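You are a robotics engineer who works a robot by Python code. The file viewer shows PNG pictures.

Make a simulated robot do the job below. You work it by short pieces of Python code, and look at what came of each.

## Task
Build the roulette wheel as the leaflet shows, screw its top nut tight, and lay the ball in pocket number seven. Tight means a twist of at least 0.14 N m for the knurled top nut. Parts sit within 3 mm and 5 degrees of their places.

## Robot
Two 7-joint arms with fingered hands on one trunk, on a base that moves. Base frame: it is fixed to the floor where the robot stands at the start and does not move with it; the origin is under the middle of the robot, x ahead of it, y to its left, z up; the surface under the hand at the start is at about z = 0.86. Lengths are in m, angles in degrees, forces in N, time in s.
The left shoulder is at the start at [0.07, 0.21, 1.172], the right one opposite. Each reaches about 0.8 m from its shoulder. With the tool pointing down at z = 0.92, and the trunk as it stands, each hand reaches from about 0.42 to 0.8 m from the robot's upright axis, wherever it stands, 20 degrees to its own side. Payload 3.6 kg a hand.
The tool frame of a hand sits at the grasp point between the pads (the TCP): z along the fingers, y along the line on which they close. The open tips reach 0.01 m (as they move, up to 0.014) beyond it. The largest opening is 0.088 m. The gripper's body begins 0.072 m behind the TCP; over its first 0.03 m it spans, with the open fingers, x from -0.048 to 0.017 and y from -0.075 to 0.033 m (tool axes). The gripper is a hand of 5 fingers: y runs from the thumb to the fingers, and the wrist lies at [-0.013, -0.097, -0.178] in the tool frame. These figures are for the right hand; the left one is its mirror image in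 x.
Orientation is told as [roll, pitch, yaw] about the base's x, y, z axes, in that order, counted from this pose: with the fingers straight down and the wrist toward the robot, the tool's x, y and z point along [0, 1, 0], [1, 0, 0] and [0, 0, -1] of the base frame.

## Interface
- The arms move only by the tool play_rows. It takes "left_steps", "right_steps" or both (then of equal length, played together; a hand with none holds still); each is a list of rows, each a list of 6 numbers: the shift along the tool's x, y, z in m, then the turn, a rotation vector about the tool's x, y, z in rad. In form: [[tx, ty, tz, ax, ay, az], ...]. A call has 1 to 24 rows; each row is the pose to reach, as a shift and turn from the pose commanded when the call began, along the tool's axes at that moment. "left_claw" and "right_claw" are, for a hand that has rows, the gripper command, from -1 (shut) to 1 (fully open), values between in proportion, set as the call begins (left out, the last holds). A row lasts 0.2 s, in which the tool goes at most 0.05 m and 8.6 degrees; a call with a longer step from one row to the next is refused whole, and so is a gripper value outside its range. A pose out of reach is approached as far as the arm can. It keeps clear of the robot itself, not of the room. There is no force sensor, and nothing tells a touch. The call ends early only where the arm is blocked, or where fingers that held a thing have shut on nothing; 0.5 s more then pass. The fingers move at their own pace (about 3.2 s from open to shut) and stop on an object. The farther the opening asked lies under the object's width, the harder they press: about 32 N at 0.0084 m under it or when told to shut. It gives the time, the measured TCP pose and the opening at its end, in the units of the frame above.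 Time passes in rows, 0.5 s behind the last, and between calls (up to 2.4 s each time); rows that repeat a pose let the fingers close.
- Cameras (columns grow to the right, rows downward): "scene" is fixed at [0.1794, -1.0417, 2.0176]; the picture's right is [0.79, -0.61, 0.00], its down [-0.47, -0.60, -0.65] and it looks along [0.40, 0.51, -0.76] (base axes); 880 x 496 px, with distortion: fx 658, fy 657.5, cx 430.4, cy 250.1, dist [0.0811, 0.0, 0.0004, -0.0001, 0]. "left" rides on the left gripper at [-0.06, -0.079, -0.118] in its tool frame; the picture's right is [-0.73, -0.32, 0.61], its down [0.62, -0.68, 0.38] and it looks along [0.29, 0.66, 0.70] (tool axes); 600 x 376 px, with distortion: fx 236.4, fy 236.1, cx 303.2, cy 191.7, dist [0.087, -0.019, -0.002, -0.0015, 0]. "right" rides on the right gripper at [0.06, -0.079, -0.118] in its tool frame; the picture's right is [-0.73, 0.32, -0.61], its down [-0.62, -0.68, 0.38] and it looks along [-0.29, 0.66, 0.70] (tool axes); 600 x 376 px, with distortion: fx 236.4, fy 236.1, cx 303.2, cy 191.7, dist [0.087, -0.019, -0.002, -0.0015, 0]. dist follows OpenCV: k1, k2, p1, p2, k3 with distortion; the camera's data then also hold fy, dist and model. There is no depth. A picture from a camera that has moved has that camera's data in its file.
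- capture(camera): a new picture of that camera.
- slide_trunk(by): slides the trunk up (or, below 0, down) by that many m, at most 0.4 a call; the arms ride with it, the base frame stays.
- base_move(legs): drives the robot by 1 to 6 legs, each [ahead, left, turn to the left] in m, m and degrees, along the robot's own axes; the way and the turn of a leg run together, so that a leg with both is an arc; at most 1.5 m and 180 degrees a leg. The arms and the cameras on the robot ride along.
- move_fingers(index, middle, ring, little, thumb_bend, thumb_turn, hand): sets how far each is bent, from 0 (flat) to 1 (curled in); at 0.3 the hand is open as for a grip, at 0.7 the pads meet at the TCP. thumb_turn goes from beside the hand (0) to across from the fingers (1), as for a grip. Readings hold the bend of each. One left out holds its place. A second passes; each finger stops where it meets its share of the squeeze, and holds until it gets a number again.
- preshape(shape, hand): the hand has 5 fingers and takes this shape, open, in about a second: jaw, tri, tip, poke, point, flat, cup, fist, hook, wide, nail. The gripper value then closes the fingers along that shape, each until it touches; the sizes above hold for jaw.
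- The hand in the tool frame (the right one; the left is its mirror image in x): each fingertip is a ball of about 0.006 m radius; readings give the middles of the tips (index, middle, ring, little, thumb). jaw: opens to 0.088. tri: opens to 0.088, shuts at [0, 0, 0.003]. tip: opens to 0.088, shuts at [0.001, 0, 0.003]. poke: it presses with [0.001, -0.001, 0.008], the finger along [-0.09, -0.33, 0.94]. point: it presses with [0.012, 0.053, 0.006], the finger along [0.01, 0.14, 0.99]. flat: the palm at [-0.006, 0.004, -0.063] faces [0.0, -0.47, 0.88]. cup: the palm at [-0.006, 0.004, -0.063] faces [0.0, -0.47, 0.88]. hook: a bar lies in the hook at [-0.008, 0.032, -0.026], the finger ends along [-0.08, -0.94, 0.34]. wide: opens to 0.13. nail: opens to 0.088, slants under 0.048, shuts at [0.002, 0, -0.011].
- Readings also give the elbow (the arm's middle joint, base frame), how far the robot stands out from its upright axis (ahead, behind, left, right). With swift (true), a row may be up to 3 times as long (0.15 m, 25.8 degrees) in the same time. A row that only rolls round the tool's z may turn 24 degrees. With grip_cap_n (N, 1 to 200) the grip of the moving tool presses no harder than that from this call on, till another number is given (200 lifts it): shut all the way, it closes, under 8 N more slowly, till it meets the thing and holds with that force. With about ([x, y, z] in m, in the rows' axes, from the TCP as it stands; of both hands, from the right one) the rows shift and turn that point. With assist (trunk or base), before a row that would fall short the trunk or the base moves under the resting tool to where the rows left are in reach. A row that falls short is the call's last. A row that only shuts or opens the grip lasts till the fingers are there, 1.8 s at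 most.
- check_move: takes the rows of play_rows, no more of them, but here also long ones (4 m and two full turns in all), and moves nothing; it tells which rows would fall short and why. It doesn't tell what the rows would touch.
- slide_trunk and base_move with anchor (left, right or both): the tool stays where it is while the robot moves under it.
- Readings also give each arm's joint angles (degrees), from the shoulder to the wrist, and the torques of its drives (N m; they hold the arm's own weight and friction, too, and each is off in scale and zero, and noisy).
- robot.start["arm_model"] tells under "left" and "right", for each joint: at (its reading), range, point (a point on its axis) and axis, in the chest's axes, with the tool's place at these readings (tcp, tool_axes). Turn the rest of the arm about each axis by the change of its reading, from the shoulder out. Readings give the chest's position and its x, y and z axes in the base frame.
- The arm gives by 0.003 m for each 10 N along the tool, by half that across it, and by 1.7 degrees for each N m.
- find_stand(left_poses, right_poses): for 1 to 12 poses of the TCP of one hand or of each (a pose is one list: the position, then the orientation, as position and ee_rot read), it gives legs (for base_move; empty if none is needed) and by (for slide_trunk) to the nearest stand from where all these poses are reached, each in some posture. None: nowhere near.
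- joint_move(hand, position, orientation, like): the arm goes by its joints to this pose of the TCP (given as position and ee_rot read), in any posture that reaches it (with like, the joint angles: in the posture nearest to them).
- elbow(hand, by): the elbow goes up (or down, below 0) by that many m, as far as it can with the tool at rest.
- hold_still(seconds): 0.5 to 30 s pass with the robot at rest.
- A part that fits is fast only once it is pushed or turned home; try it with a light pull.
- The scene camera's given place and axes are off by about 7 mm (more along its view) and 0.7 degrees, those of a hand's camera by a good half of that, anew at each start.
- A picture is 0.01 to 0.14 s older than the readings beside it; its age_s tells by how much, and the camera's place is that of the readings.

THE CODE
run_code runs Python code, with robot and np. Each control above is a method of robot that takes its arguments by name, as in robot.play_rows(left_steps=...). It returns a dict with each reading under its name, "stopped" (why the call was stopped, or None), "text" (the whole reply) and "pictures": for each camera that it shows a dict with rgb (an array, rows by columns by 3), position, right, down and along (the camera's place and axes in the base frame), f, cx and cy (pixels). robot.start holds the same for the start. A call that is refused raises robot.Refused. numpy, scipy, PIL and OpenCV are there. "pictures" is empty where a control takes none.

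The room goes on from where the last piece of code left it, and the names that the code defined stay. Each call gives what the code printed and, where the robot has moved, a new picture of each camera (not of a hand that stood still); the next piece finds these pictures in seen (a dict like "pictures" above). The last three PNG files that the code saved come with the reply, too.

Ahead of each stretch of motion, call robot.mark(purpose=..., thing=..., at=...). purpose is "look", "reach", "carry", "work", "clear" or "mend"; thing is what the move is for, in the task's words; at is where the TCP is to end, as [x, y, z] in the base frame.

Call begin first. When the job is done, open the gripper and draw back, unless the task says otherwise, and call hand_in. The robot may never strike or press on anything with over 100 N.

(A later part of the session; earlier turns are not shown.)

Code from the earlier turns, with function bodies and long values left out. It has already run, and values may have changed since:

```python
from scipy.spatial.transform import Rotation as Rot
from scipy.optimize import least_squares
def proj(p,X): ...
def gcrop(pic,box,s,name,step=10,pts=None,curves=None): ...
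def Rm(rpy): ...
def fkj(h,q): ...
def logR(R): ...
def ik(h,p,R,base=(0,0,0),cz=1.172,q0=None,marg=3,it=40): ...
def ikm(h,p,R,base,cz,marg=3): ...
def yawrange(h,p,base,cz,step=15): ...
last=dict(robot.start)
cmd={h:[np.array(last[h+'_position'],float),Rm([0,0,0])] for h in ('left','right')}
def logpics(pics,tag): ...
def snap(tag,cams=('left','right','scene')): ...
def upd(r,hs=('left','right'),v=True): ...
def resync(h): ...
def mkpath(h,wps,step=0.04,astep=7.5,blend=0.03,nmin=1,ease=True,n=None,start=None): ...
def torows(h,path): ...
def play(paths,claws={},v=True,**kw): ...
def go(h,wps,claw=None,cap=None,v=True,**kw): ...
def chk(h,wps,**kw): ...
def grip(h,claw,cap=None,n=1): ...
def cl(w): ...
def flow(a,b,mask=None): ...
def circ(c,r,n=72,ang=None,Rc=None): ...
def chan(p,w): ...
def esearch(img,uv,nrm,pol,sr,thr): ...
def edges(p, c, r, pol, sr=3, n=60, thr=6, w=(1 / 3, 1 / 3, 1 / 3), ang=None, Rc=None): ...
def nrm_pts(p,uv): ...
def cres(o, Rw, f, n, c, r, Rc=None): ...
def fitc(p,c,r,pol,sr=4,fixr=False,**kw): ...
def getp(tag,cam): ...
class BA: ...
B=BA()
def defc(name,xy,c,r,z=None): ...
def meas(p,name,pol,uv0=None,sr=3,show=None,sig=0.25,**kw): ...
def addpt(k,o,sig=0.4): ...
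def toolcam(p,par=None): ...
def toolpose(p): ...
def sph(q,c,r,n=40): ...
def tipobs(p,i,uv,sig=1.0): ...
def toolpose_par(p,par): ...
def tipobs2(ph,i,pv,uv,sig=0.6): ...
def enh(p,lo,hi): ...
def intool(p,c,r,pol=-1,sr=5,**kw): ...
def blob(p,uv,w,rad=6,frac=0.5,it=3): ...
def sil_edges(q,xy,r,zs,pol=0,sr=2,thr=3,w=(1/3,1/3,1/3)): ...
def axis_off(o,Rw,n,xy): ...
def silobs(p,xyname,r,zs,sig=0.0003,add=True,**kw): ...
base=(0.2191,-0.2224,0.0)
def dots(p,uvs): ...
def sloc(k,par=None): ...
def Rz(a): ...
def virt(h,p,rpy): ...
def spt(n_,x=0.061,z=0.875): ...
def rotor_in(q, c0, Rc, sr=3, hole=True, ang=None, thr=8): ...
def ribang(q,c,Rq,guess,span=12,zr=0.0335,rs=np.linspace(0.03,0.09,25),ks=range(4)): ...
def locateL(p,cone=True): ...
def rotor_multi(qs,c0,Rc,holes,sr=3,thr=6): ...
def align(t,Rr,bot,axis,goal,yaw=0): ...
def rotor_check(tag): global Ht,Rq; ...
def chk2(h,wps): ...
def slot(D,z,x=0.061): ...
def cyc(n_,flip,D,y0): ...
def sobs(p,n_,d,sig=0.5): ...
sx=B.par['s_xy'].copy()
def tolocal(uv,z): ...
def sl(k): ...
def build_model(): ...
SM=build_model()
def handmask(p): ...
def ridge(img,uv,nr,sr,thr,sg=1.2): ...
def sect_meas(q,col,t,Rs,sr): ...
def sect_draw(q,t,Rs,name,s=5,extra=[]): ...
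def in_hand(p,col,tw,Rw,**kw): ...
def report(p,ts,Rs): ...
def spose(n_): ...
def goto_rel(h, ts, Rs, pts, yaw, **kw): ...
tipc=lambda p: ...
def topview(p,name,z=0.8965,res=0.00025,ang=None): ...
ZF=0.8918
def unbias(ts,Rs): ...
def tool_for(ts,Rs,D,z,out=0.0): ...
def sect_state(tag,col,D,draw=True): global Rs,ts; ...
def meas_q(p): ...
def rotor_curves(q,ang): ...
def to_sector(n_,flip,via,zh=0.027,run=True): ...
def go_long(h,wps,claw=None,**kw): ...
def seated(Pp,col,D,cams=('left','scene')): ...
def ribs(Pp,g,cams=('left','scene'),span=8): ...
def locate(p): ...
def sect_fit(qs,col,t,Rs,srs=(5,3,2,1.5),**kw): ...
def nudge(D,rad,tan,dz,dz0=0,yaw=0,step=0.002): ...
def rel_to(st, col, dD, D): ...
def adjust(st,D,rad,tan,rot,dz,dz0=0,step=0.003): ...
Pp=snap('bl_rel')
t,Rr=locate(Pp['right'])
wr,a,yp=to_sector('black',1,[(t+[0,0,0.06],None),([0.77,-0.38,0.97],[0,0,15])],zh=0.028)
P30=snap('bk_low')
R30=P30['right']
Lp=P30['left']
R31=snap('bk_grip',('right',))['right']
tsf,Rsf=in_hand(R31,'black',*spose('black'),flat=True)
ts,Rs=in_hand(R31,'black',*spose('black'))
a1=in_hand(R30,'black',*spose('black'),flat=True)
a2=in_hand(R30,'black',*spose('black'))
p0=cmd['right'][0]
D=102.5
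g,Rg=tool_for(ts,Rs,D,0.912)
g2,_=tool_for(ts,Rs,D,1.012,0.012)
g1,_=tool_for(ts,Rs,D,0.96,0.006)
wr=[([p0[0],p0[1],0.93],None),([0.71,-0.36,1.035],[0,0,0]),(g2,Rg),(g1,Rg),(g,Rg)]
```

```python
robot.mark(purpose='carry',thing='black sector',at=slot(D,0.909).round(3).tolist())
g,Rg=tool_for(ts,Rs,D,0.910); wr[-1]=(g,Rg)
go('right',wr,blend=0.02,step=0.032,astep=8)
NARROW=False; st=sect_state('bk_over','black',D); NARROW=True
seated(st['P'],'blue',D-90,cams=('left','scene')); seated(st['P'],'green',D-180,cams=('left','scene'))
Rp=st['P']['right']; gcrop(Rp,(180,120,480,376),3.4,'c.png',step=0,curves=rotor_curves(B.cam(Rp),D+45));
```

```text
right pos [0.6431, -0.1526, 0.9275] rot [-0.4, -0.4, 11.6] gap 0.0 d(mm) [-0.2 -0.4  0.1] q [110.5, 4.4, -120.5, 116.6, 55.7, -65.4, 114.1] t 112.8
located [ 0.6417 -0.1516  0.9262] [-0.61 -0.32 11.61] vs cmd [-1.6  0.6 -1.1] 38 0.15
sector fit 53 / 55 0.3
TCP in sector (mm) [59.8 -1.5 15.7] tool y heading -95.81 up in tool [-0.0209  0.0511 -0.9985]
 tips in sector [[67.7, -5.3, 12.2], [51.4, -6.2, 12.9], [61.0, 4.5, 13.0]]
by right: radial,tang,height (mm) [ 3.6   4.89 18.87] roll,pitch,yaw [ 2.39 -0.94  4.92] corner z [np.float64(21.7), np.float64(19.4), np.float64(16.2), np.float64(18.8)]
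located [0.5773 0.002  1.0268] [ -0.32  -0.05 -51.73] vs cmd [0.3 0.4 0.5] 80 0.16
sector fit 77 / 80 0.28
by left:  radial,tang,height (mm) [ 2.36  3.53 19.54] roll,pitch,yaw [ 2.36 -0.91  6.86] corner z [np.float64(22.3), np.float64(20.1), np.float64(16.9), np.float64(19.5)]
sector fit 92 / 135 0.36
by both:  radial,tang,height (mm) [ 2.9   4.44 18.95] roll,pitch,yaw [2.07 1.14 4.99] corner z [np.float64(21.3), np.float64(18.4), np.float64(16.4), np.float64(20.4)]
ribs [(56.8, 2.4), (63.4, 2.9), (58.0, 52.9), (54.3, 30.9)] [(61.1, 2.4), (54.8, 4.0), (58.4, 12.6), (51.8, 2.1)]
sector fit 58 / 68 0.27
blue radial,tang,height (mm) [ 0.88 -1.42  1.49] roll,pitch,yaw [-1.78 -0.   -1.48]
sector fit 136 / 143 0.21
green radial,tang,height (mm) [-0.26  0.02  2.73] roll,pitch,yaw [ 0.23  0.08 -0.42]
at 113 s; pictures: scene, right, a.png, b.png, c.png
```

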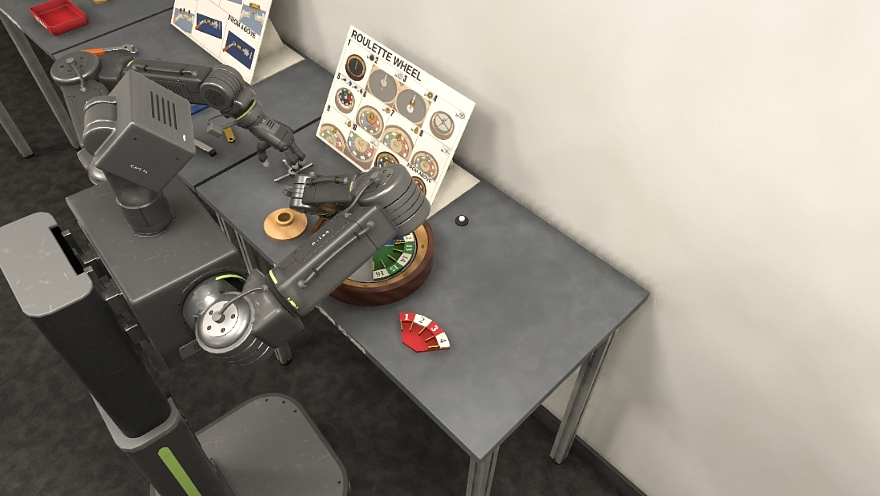

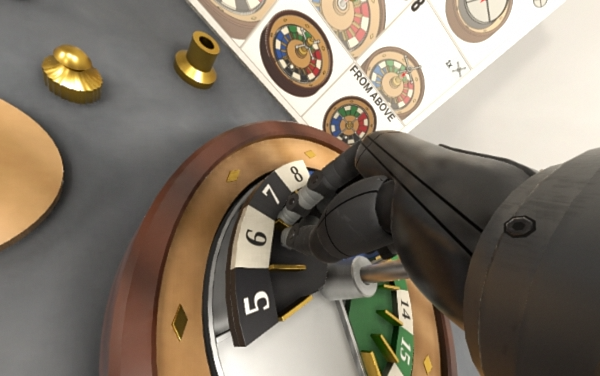

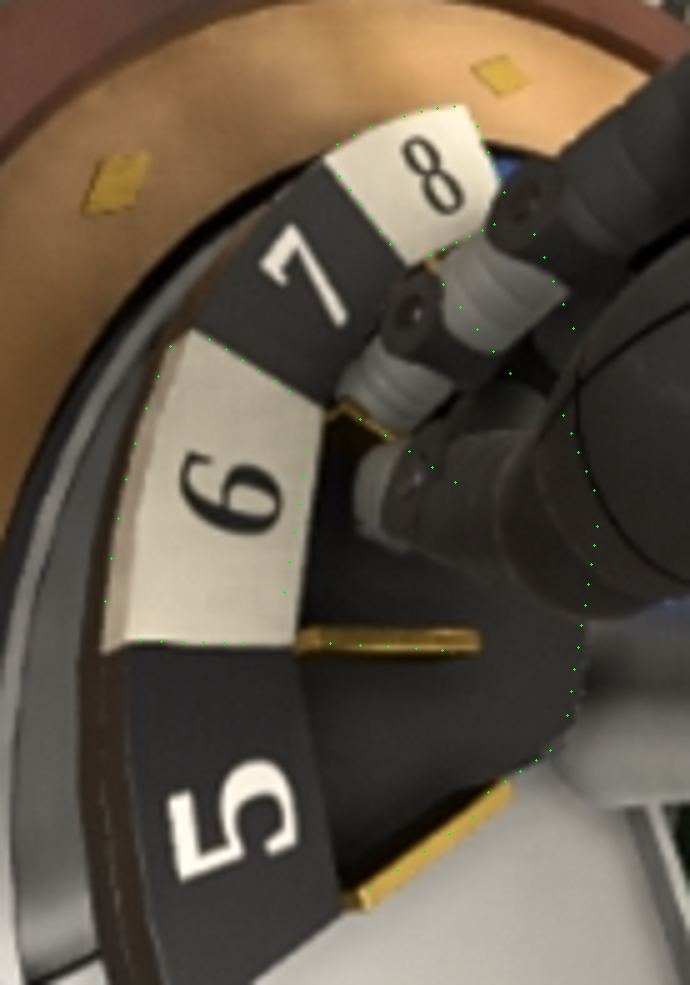

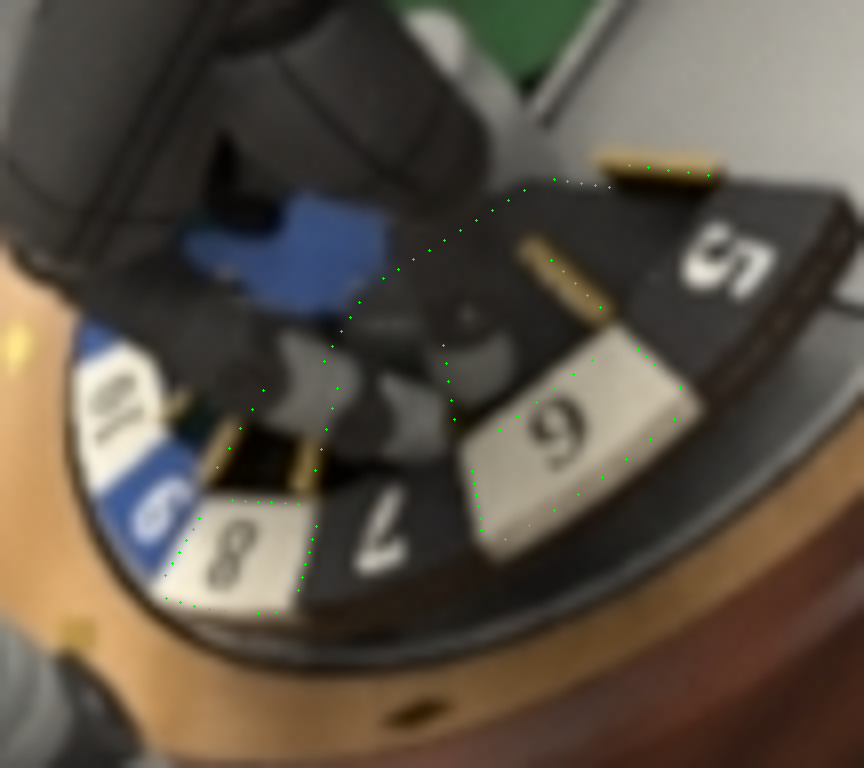

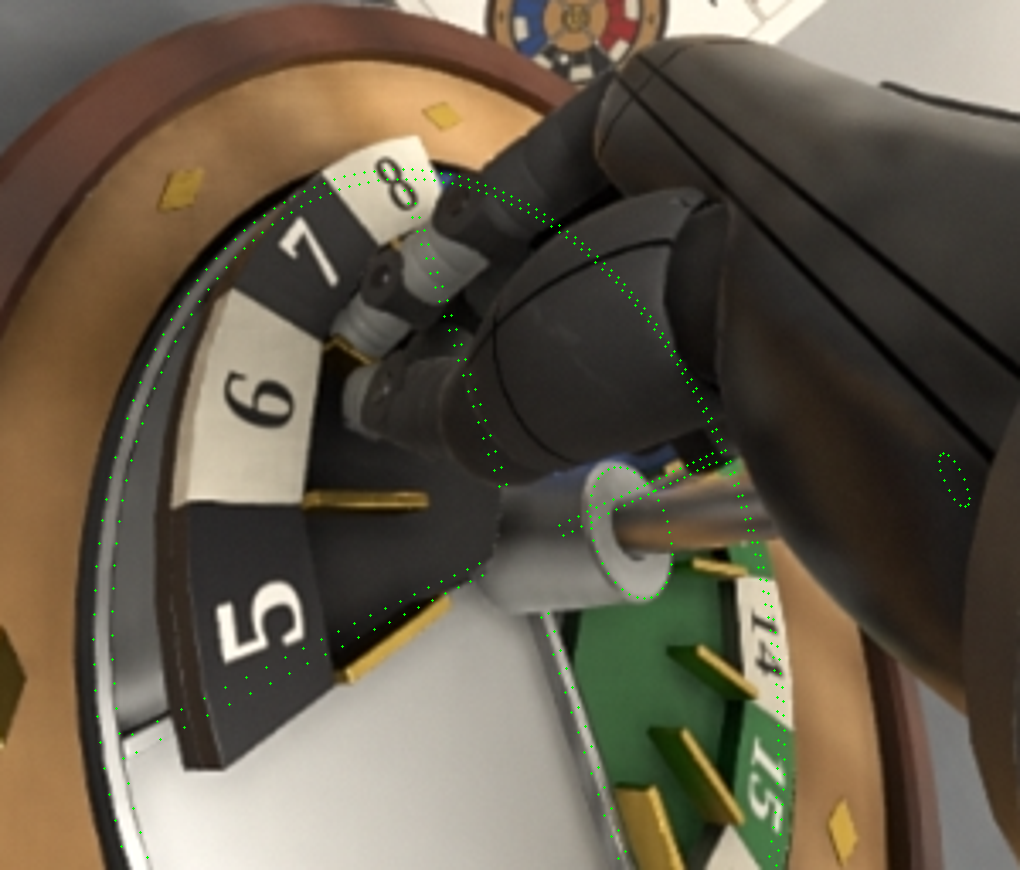

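```python
Pm,Tm,Om,K=SM
kind2=np.array(['r']*len(K),dtype='<U2'); i0=0
for i in(1,3):
    kind2[i0+6:i0+12]='s' if i==3 else 'r'; kind2[i0+12:i0+18]='s'; kind2[i0+18:i0+26]='o'; i0+=26
def model_for(q,t,Rs):
    Pn=SM[0].copy(); cam=Rs.T@(q['position']-t); v=cam-Pn; v/=np.linalg.norm(v,axis=1,keepdims=True)
    vis=((v*SM[2]).sum(1)>0)&(SM[3]=='w')
    low=vis&(kind2=='o'); Pn[low,2]=sl('P0')[2]
    drop=vis&(kind2=='s')
    if DROP_O: drop|=low
    return Pn,drop
DROP_O=False
def _sf(qs,col,t,Rs,srs=(5,3,2,1.5),flat=False,v=True):
    global SM
    t=np.array(t,float); SM0=SM
    for sr in srs:
        ms=[]
        for q in qs:
            SM=SM0; Pn,drop=model_for(q,t,Rs); Kk=SM0[3].copy(); Kk[drop]='x'; SM=[Pn,SM0[1],SM0[2],Kk]
            try: U,I,N=sect_meas(q,col,t,Rs,sr)
            finally: SM=SM0
            ms.append((U,Pn[I],N))
        c=np.array([0.06,0,0.01])
        def pose(x):
            Rn=Rs@Rot.from_rotvec(x[3:]*([0,0,1] if flat else 1)).as_matrix(); return t+x[:3]+Rs@c-Rn@c,Rn
        def f(x):
            tn,Rn=pose(x); return np.concatenate([((proj(q,tn+Pn@Rn.T)-U)*N).sum(1) for q,(U,Pn,N) in zip(qs,ms)])
        so=least_squares(f,np.zeros(6),loss='cauchy',f_scale=max(0.35,sr*0.2),x_scale=[1e-3]*3+[2e-2]*3); t,Rs=pose(so.x)
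    ok=abs(so.fun)<0.7
    if v: print('sector fit',ok.sum(),'/',len(ok),so.fun[ok].std().round(2))
    return t,Rs
for DROP_O in(True,False):
    print('--',DROP_O)
    a1=in_hand(R31,'black',*spose('black'),flat=True);a2=in_hand(R31,'black',*spose('black')); print(np.degrees(logR(a2[1].T@a1[1])))
    NARROW=False; st=sect_state('bk_over2','black',D); NARROW=True
```

```text
-- True
sector fit 48 / 48 0.18
TCP in sector (mm) [62.4  0.9 17.4] tool y heading -90.74 up in tool [-0.002   0.0062 -1.    ]
 tips in sector [[69.7, -3.2, 12.9], [54.6, -4.2, 15.1], [63.1, 7.1, 15.0]]
sector fit 49 / 49 0.18
TCP in sector (mm) [62.3  0.9 17.3] tool y heading -90.72 up in tool [-0.0007  0.0087 -1.    ]
 tips in sector [[69.6, -3.3, 12.8], [54.5, -4.3, 15.0], [63.1, 7.0, 14.9]]
[-0.1432 -0.0753  0.0155]
located [ 0.6417 -0.1516  0.9262] [-0.61 -0.32 11.61] vs cmd [-1.6  0.6 -1.1] 38 0.15
sector fit 43 / 50 0.15
TCP in sector (mm) [61.7  0.1 17. ] tool y heading -97.17 up in tool [-0.0271  0.0511 -0.9983]
 tips in sector [[69.5, -3.9, 13.5], [53.2, -4.4, 14.2], [63.1, 6.0, 14.3]]
by right: radial,tang,height (mm) [ 1.9   3.27 17.49] roll,pitch,yaw [ 2.35 -1.34  6.3 ] corner z [np.float64(20.3), np.float64(18.3), np.float64(15.0), np.float64(17.1)]
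located [0.5773 0.002  1.0268] [ -0.32  -0.05 -51.73] vs cmd [0.3 0.4 0.5] 80 0.16
sector fit 63 / 65 0.26
by left:  radial,tang,height (mm) [ 0.06  2.5  17.49] roll,pitch,yaw [ 2.34 -1.24  6.72] corner z [np.float64(20.2), np.float64(18.2), np.float64(15.0), np.float64(17.2)]
sector fit 99 / 114 0.37
by both:  radial,tang,height (mm) [ 2.03  3.92 18.63] roll,pitch,yaw [ 2.89 -0.4   6.14] corner z [np.float64(22.0), np.float64(18.9), np.float64(15.3), np.float64(19.1)]
ribs [(56.9, 2.4), (63.2, 2.9), (57.9, 49.0), (54.3, 29.1)] [(61.2, 3.1), (54.6, 3.7), (58.3, 12.8), (51.5, 1.9)]
-- False
sector fit 56 / 56 0.2
TCP in sector (mm) [62.5  1.  17.6] tool y heading -90.84 up in tool [-0.002   0.0062 -1.    ]
 tips in sector [[69.8, -3.1, 13.1], [54.7, -4.1, 15.2], [63.3, 7.2, 15.2]]
sector fit 56 / 56 0.19
TCP in sector (mm) [62.5  1.  17.5] tool y heading -90.83 up in tool [ 0.0005  0.0073 -1.    ]
 tips in sector [[69.8, -3.1, 13.1], [54.7, -4.1, 15.2], [63.3, 7.2, 15.1]]
[-0.0632 -0.145   0.004 ]
located [ 0.6417 -0.1516  0.9263] [-0.61 -0.32 11.61] vs cmd [-1.6  0.6 -1.1] 38 0.15
sector fit 52 / 56 0.22
TCP in sector (mm) [62.4  0.7 18.2] tool y heading -97.5 up in tool [-0.0453  0.0443 -0.998 ]
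 tips in sector [[70.1, -3.3, 14.4], [53.8, -3.7, 15.5], [63.8, 6.7, 15.5]]
by right: radial,tang,height (mm) [ 1.61  2.57 16.41] roll,pitch,yaw [ 1.88 -2.36  6.64] corner z [np.float64(18.6), np.float64(17.8), np.float64(14.6), np.float64(15.1)]
located [0.5773 0.002  1.0267] [ -0.33  -0.03 -51.73] vs cmd [0.3 0.4 0.4] 82 0.18
sector fit 73 / 81 0.31
by left:  radial,tang,height (mm) [-0.15  2.64 17.14] roll,pitch,yaw [ 2.23 -0.69  6.3 ] corner z [np.float64(19.8), np.float64(17.6), np.float64(14.7), np.float64(17.2)]
sector fit 111 / 131 0.33
by both:  radial,tang,height (mm) [ 1.7   3.72 18.57] roll,pitch,yaw [ 3.04 -0.85  6.47] corner z [np.float64(22.1), np.float64(19.1), np.float64(15.2), np.float64(18.8)]
ribs [(55.1, 2.7), (63.1, 3.1), (58.0, 48.9), (54.3, 29.0)] [(61.4, 2.6), (54.8, 3.1), (58.2, 12.3), (53.2, 1.6)]
at 113 s; pictures: a.png, b.png
```

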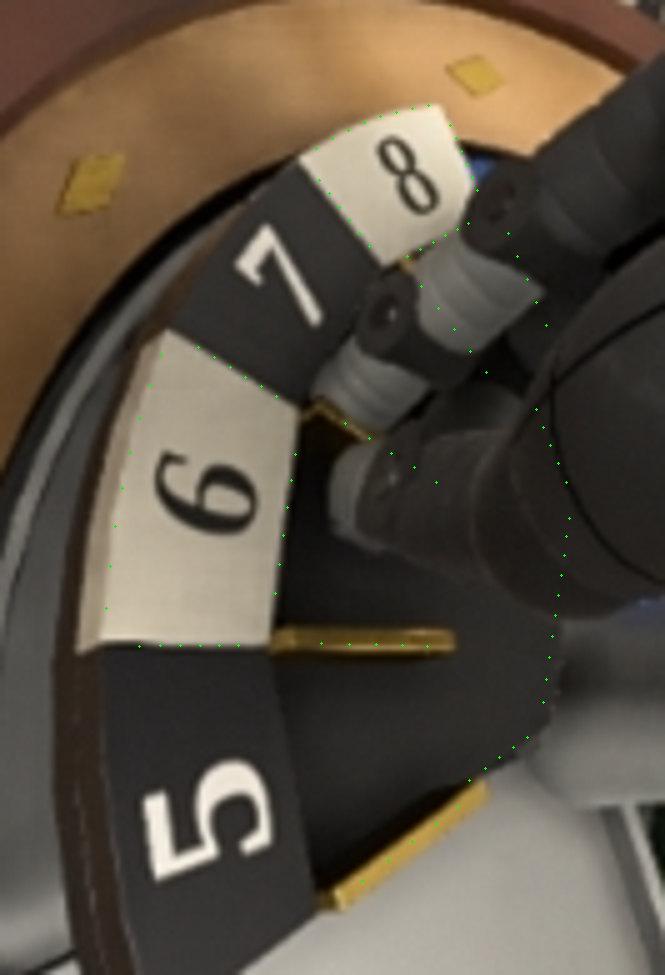

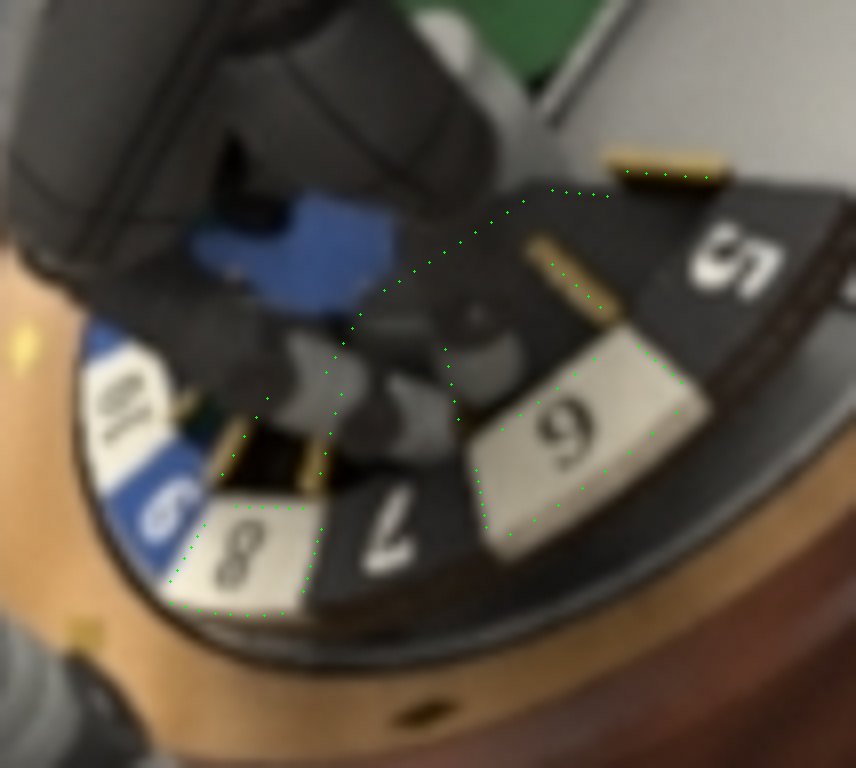

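```python
DROP_O=True; st=sect_state('bk_over3','black',D,draw=False)
adjust(st,D,-1.2,-3.1,[-2.4,1.1,-6.4],-7.0,0,step=0.004)
st=sect_state('bk_low2','black',D)
Rp=st['P']['right']; gcrop(Rp,(180,120,480,376),3.4,'c.png',step=0,curves=rotor_curves(B.cam(Rp),D+45));
```

```text
located [ 0.6417 -0.1516  0.9262] [-0.62 -0.32 11.61] vs cmd [-1.6  0.6 -1.1] 38 0.15
sector fit 43 / 50 0.15
TCP in sector (mm) [61.7  0.1 17. ] tool y heading -97.17 up in tool [-0.0265  0.0514 -0.9983]
 tips in sector [[69.5, -3.9, 13.5], [53.2, -4.4, 14.2], [63.1, 6.0, 14.3]]
by right: radial,tang,height (mm) [ 1.89  3.29 17.52] roll,pitch,yaw [ 2.37 -1.3   6.3 ] corner z [np.float64(20.3), np.float64(18.3), np.float64(15.0), np.float64(17.2)]
located [0.5773 0.002  1.0267] [ -0.32  -0.06 -51.73] vs cmd [0.3 0.4 0.5] 80 0.16
sector fit 63 / 66 0.26
by left:  radial,tang,height (mm) [-0.02  2.45 17.45] roll,pitch,yaw [ 2.33 -1.12  6.73] corner z [np.float64(20.2), np.float64(18.1), np.float64(14.9), np.float64(17.2)]
sector fit 99 / 113 0.37
by both:  radial,tang,height (mm) [ 2.03  3.94 18.66] roll,pitch,yaw [ 2.91 -0.37  6.13] corner z [np.float64(22.1), np.float64(18.9), np.float64(15.3), np.float64(19.2)]
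ribs [(56.4, 2.7), (63.1, 2.5), (58.0, 49.4), (54.3, 29.9)] [(61.1, 2.5), (54.7, 3.7), (58.3, 13.1), (53.0, 1.7)]
right pos [0.6455, -0.1535, 0.9207] rot [-0.9, -2.7, 5.5] gap 0.0 d(mm) [ 0.  -0.8  0.2] q [109.1, 1.7, -120.9, 115.7, 54.8, -71.2, 120.8] t 114.4
[14.46, 1.6, 4.24, -1.72, -0.36, -0.24, 0.02]
located [ 0.6441 -0.1528  0.9194] [-1.1  -2.65  5.33] vs cmd [-1.3 -0.1 -1. ] 43 0.17
sector fit 49 / 51 0.21
TCP in sector (mm) [61.6  0.4 17.6] tool y heading -97.96 up in tool [-0.0438  0.0506 -0.9978]
 tips in sector [[69.3, -4.4, 13.9], [52.9, -4.0, 14.9], [62.9, 6.4, 15.0]]
by right: radial,tang,height (mm) [ 0.53 -0.14 10.18] roll,pitch,yaw [-0.14 -1.64  0.86] corner z [np.float64(10.1), np.float64(11.1), np.float64(10.5), np.float64(8.9)]
located [0.5772 0.0022 1.0267] [ -0.33  -0.06 -51.73] vs cmd [0.2 0.6 0.5] 78 0.16
sector fit 61 / 64 0.24
by left:  radial,tang,height (mm) [-1.34 -0.44 10.22] roll,pitch,yaw [-0.13 -1.1   1.32] corner z [np.float64(10.1), np.float64(10.8), np.float64(10.5), np.float64(9.3)]
sector fit 96 / 117 0.31
by both:  radial,tang,height (mm) [ 0.66  0.47 11.19] roll,pitch,yaw [ 0.4  -0.44  0.67] corner z [np.float64(11.7), np.float64(11.4), np.float64(10.8), np.float64(11.0)]
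ribs [(61.4, 1.9), (60.5, 83.5), (57.9, 47.7), (55.5, 8.3)] [(60.7, 7.4), (63.4, 14.3), (53.6, 0.4), (57.6, 2.8)]
at 114 s; pictures: scene, right, a.png, b.png, c.png
```

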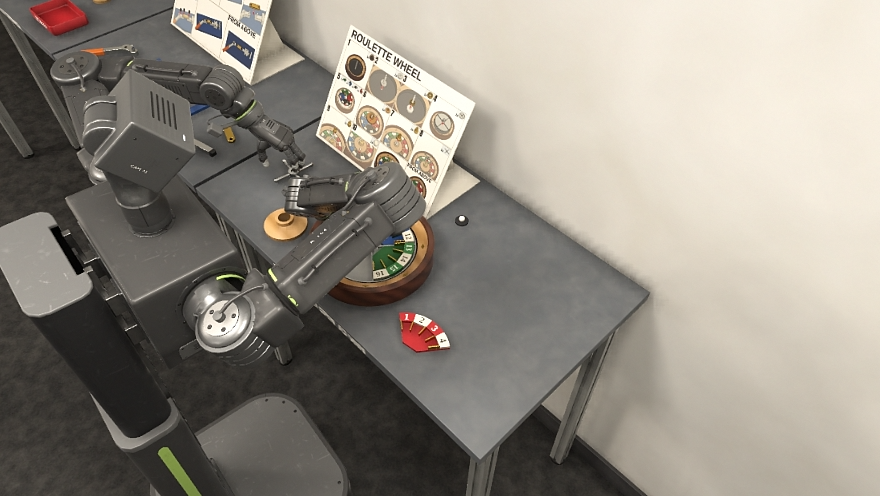

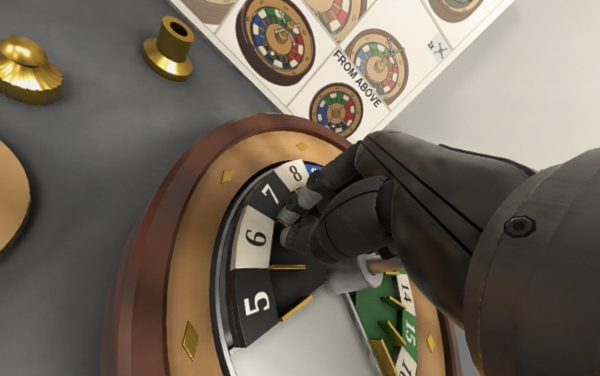

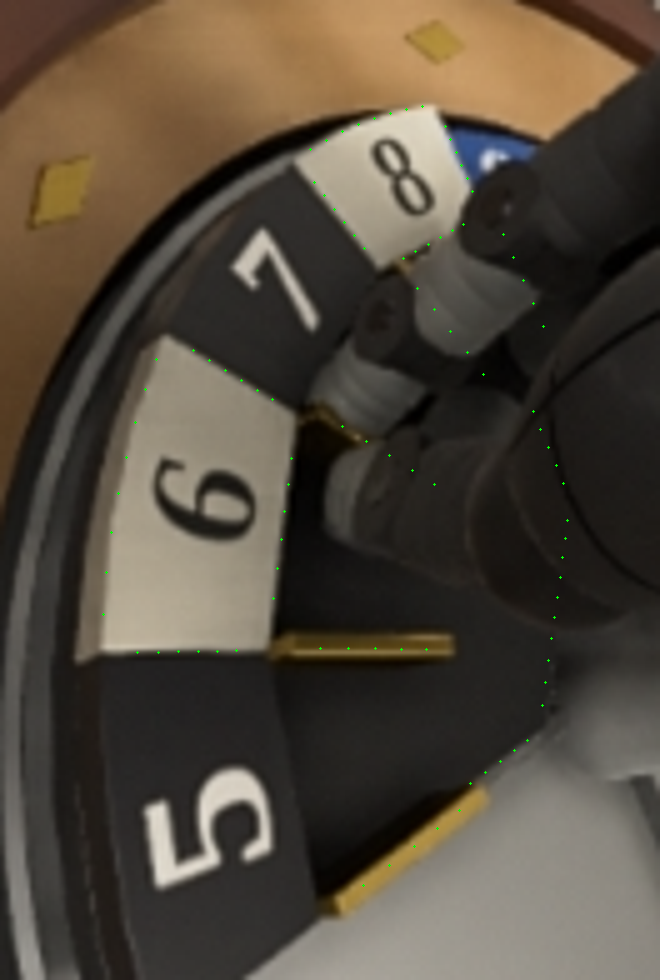

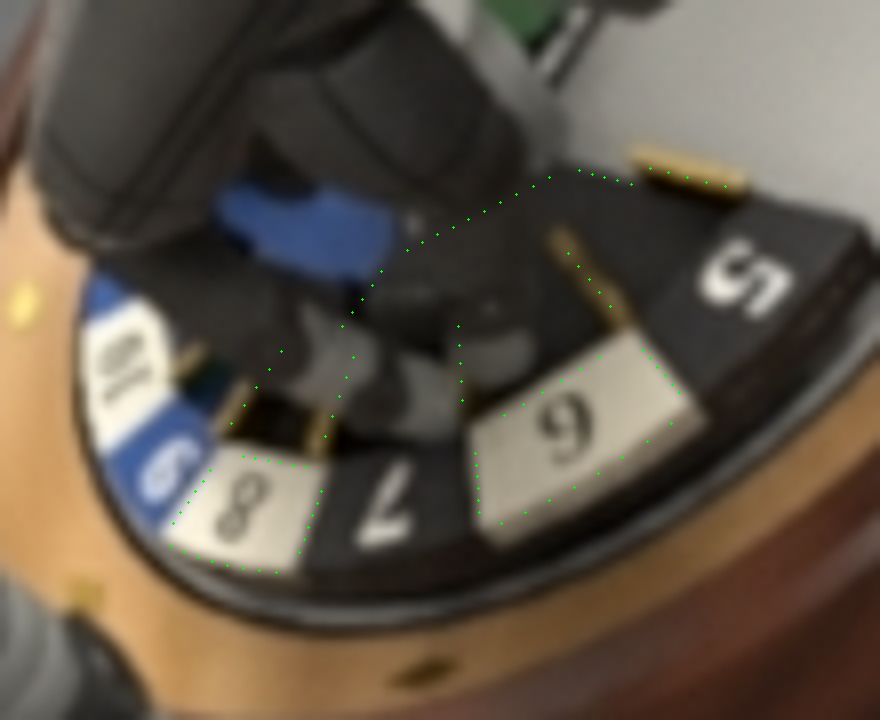

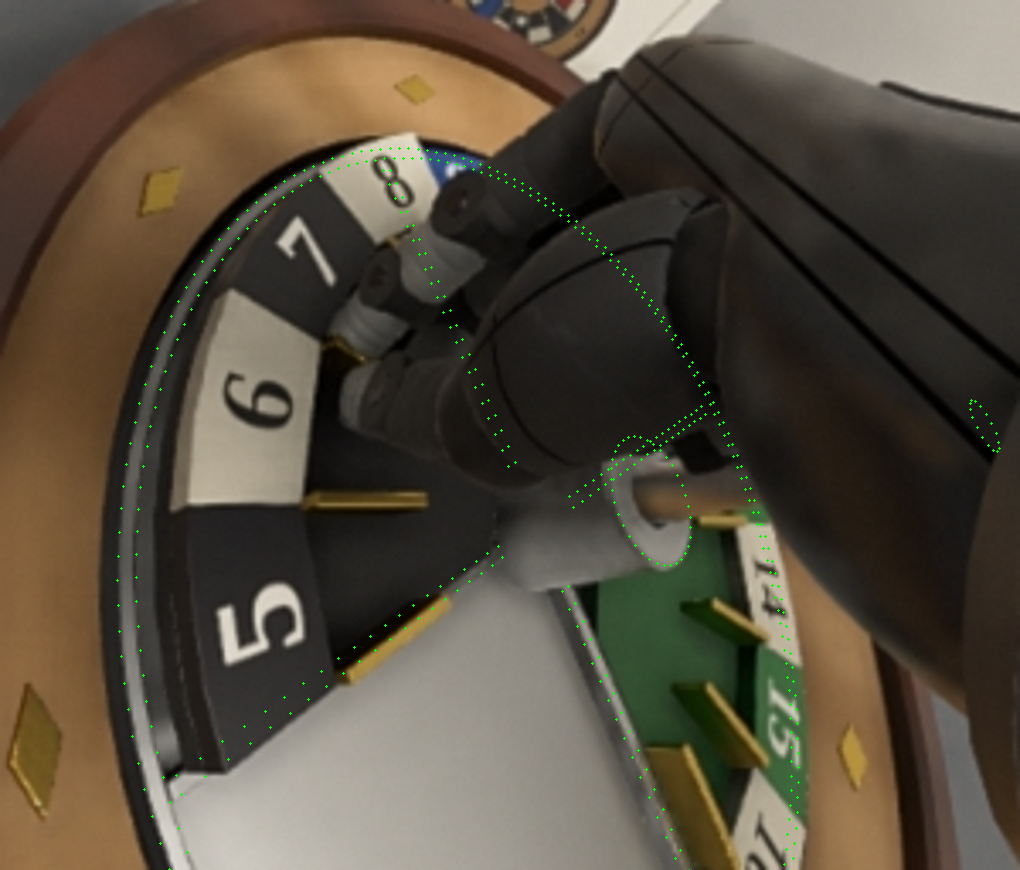

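```python
adjust(st,D,0.0,0.1,[0,0.7,-0.8],-7.8,-1.5,step=0.004)
st=sect_state('bk_in','black',D)
```

```text
right pos [0.645, -0.1536, 0.9121] rot [-1.9, -2.7, 4.2] gap 0.0 d(mm) [-0.3 -1.1 -0.6] q [108.0, 0.6, -121.4, 114.7, 54.8, -72.4, 121.6] t 115.5
[14.44, 1.48, 4.17, -1.92, -0.39, -0.24, 0.03]
located [ 0.6439 -0.1532  0.9114] [-1.86 -2.73  4.15] vs cmd [-1.4 -0.6 -1.3] 45 0.13
sector fit 48 / 51 0.22
TCP in sector (mm) [61.6  0.2 17.5] tool y heading -98.01 up in tool [-0.0463  0.0499 -0.9977]
 tips in sector [[69.4, -4.6, 13.8], [53.0, -4.2, 14.8], [63.0, 6.3, 15.0]]
by right: radial,tang,height (mm) [-0.01  0.23  2.15] roll,pitch,yaw [-0.19 -1.   -0.31] corner z [np.float64(2.0), np.float64(2.7), np.float64(2.4), np.float64(1.3)]
located [0.5772 0.0021 1.0268] [ -0.31  -0.06 -51.73] vs cmd [0.2 0.5 0.5] 79 0.15
sector fit 58 / 62 0.23
by left:  radial,tang,height (mm) [-1.41  0.41  2.28] roll,pitch,yaw [-0.   -1.21  0.09] corner z [np.float64(2.4), np.float64(2.9), np.float64(2.4), np.float64(1.4)]
sector fit 95 / 114 0.27
by both:  radial,tang,height (mm) [0.35 1.08 3.34] roll,pitch,yaw [ 0.57 -0.26 -0.56] corner z [np.float64(4.0), np.float64(3.5), np.float64(2.7), np.float64(3.3)]
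ribs [(54.6, 2.9), (58.4, 85.1), (57.6, 49.0), (54.0, 4.1)] [(57.0, 3.6), (60.2, 35.7), (54.6, 0.0), (52.7, 0.6)]
at 116 s; pictures: scene, right, a.png, b.png
```

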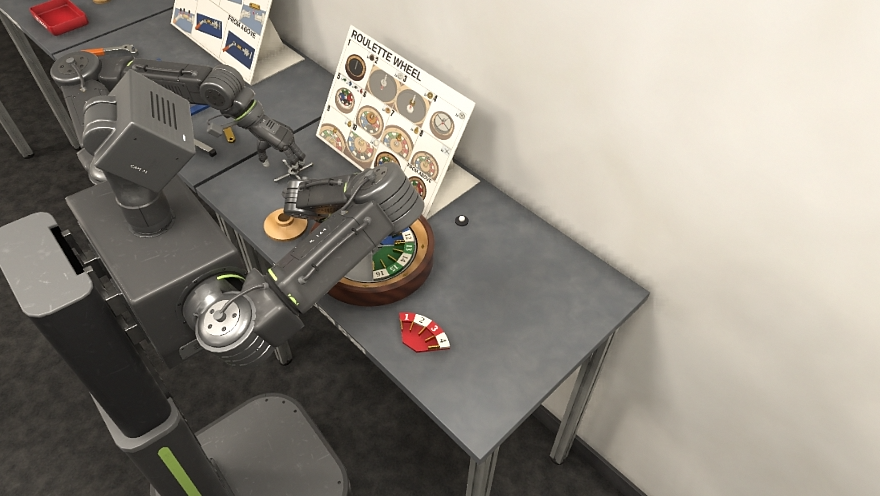

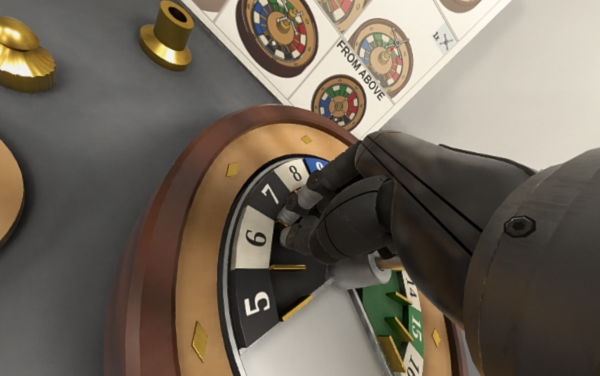

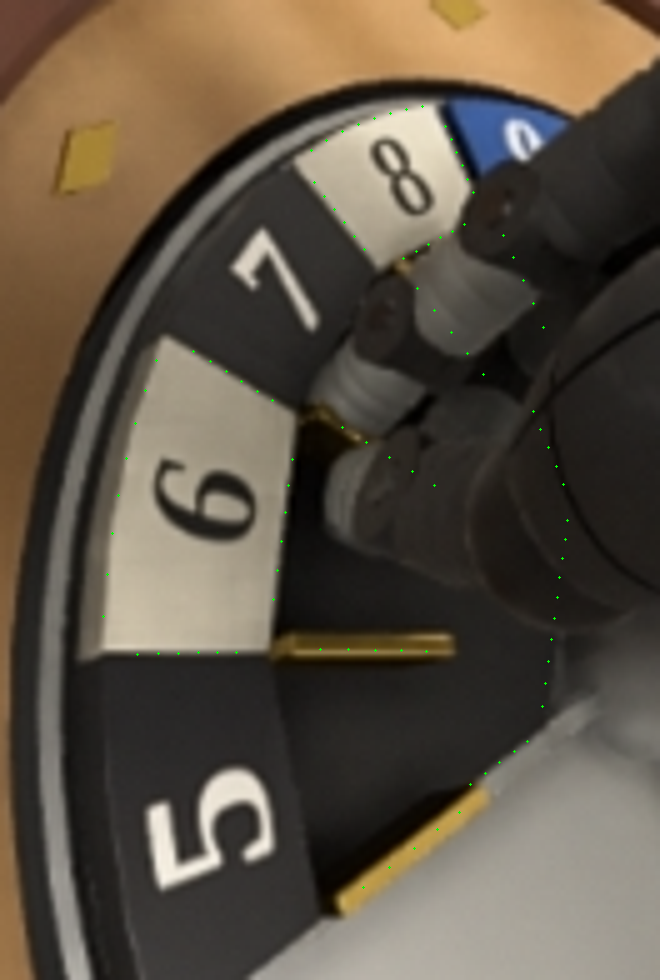

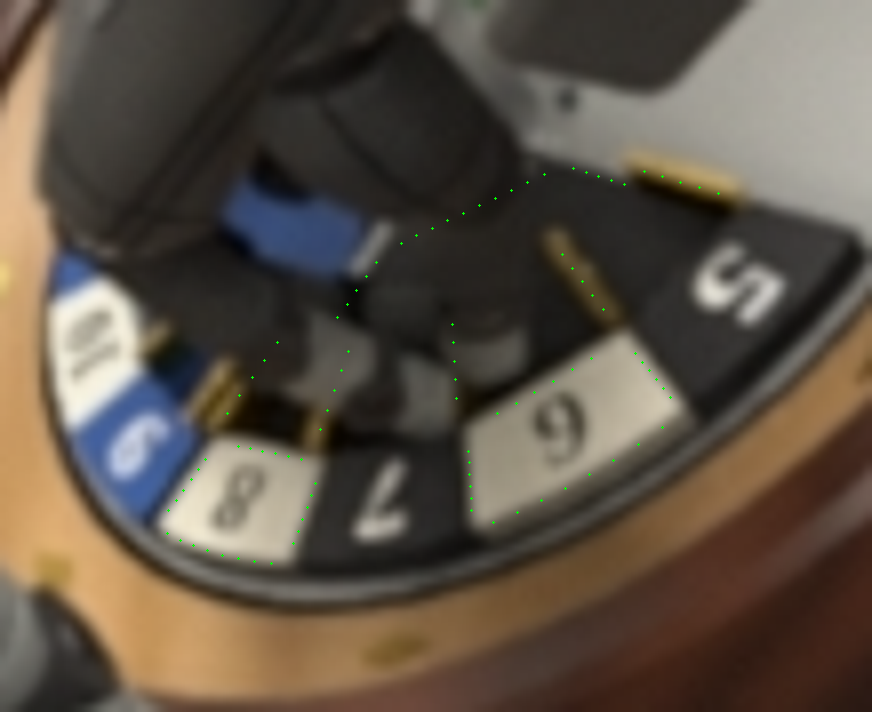

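```python
robot.mark(purpose='clear',thing='black sector',at=(cmd['right'][0]+[0,0,0.11]).round(3).tolist())
play({'right':[(cmd['right'][0]-[0,0,0.0008],cmd['right'][1])]*2},{'right':cl(0.013)})
Pp=snap('bk_rel'); t,Rr=locate(Pp['right']); cmd['right']=[t,Rr]
wr,a,yp=to_sector('red',1,[(t+[0,0,0.03],None),(t+[0,0.004,0.115],[0,0,5]),([0.67,-0.28,1.02],[0,0,-8])],zh=0.028)
wr[-2]=(wr[-2][0]-[0,0,0.02],wr[-2][1])
r=chk('right',wr+[(a-[0,0,0.012],None)],blend=0.02,astep=8.5,step=0.04)
```

```text
right pos [0.6446, -0.1541, 0.911] rot [-1.8, -2.8, 4.2] gap 0.0119 d(mm) [-0.7 -1.6 -0.9] q [107.8, 0.5, -121.5, 114.5, 54.6, -72.3, 121.6] t 117.4
located [ 0.6444 -0.1531  0.9103] [-1.78 -2.75  4.21] vs cmd [-0.9 -0.6 -1.6] 45 0.14
every row is in reach
right fingertips at the last pose, as now bent (base frame): [[0.633, -0.455, 0.874], [0.619, -0.458, 0.875], [0.601, -0.446, 0.925], [0.592, -0.448, 0.93], [0.621, -0.438, 0.876]]
at 117 s; pictures: scene, right
```

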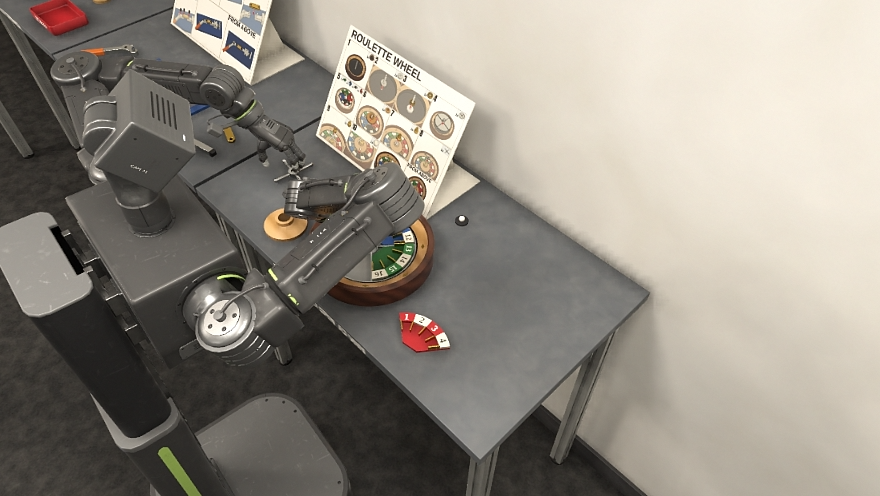

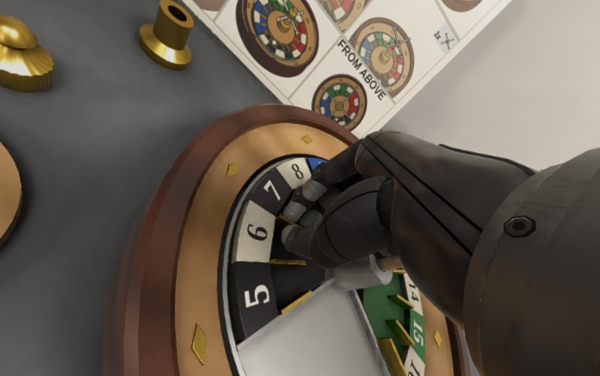

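```python
def simq(h,wps,**kw):
    q=np.array(last[h+'_joint angles']); out=[]
    for p_,R__ in mkpath(h,wps,**kw):
        q,e=ik(h,p_,R__,base,last['chest position'][2],q,marg=0.5); out.append((q,e,fkj(h,q)[3][3]+[base[0],base[1],last['chest position'][2]]))
    print('end q',q.round(0),'max err',round(max(o[1] for o in out),1),'elbow z min',round(min(o[2][2] for o in out),3),'elbow end',out[-1][2].round(2)); return out
o=simq('right',wr,blend=0.02,astep=8.5,step=0.04)
if min(x[2][2] for x in o)>1.05:
    robot.mark(purpose='reach',thing='red sector',at=a.round(3).tolist())
    go_long('right',wr,blend=0.02,astep=8,step=0.04)
    print(last['chest position'])
    P32=snap('rd_low'); R32=P32['right']; ts,Rs=in_hand(R32,'red',*spose('red'),flat=True,srs=(7,4,2,1.5))
    sect_draw(toolcam(R32),ts,Rs,'a.png',extra=tipc(R32))
    Lp=P32['left']; B.pic(Lp); meas_q(Lp); locate(Lp)
    seated(P32,'black',D);seated(P32,'blue',D-90);seated(P32,'green',D-180)
    topview(Lp,'b.png',0.904,ang=57.5); ribs(P32,57)
```

```text
end q [ 117.   26. -145.  125.   78.  -78.  169.] max err 0.2 elbow z min 1.264 elbow end [ 0.55 -0.55  1.28]
18 every row is in reach
right pos [0.6236, -0.4472, 0.8914] rot [0.0, -0.1, -75.2] gap 0.0103 d(mm) [ 2.7 -1.6  3.4] q [119.3, 25.6, -146.6, 126.2, 78.8, -77.0, 168.6] t 121.6
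[0.2184, -0.2211, 1.1708]
sector fit 53 / 54 0.19
TCP in sector (mm) [61.6 -0.6 32.1] tool y heading -90.02 up in tool [ 0.003   0.0008 -1.    ]
 tips in sector [[69.3, -12.3, 28.6], [54.9, -13.1, 28.9], [62.5, 12.0, 29.9]]
located [0.5772 0.0016 1.0268] [ -0.28  -0.04 -51.73] vs cmd [0.2 0.  0.5] 101 0.2
sector fit 141 / 146 0.3
black radial,tang,height (mm) [-0.26 -2.49  2.65] roll,pitch,yaw [ 0.39 -1.05 -2.01]
sector fit 111 / 119 0.26
blue radial,tang,height (mm) [ 0.1  -1.78  2.61] roll,pitch,yaw [ 0.04  0.28 -1.55]
sector fit 65 / 70 0.19
green radial,tang,height (mm) [ 1.7  -1.57  0.9 ] roll,pitch,yaw [-0.8  -0.34 -3.42]
left [(52.7, 22.8), (56.5, 53.1), (56.2, 21.6), (55.7, 21.9)]
scene [(58.4, 14.8), (56.2, 45.8), (59.3, 2.5), (57.6, 8.4)]
at 122 s; pictures: scene, right, a.png, b.png
```

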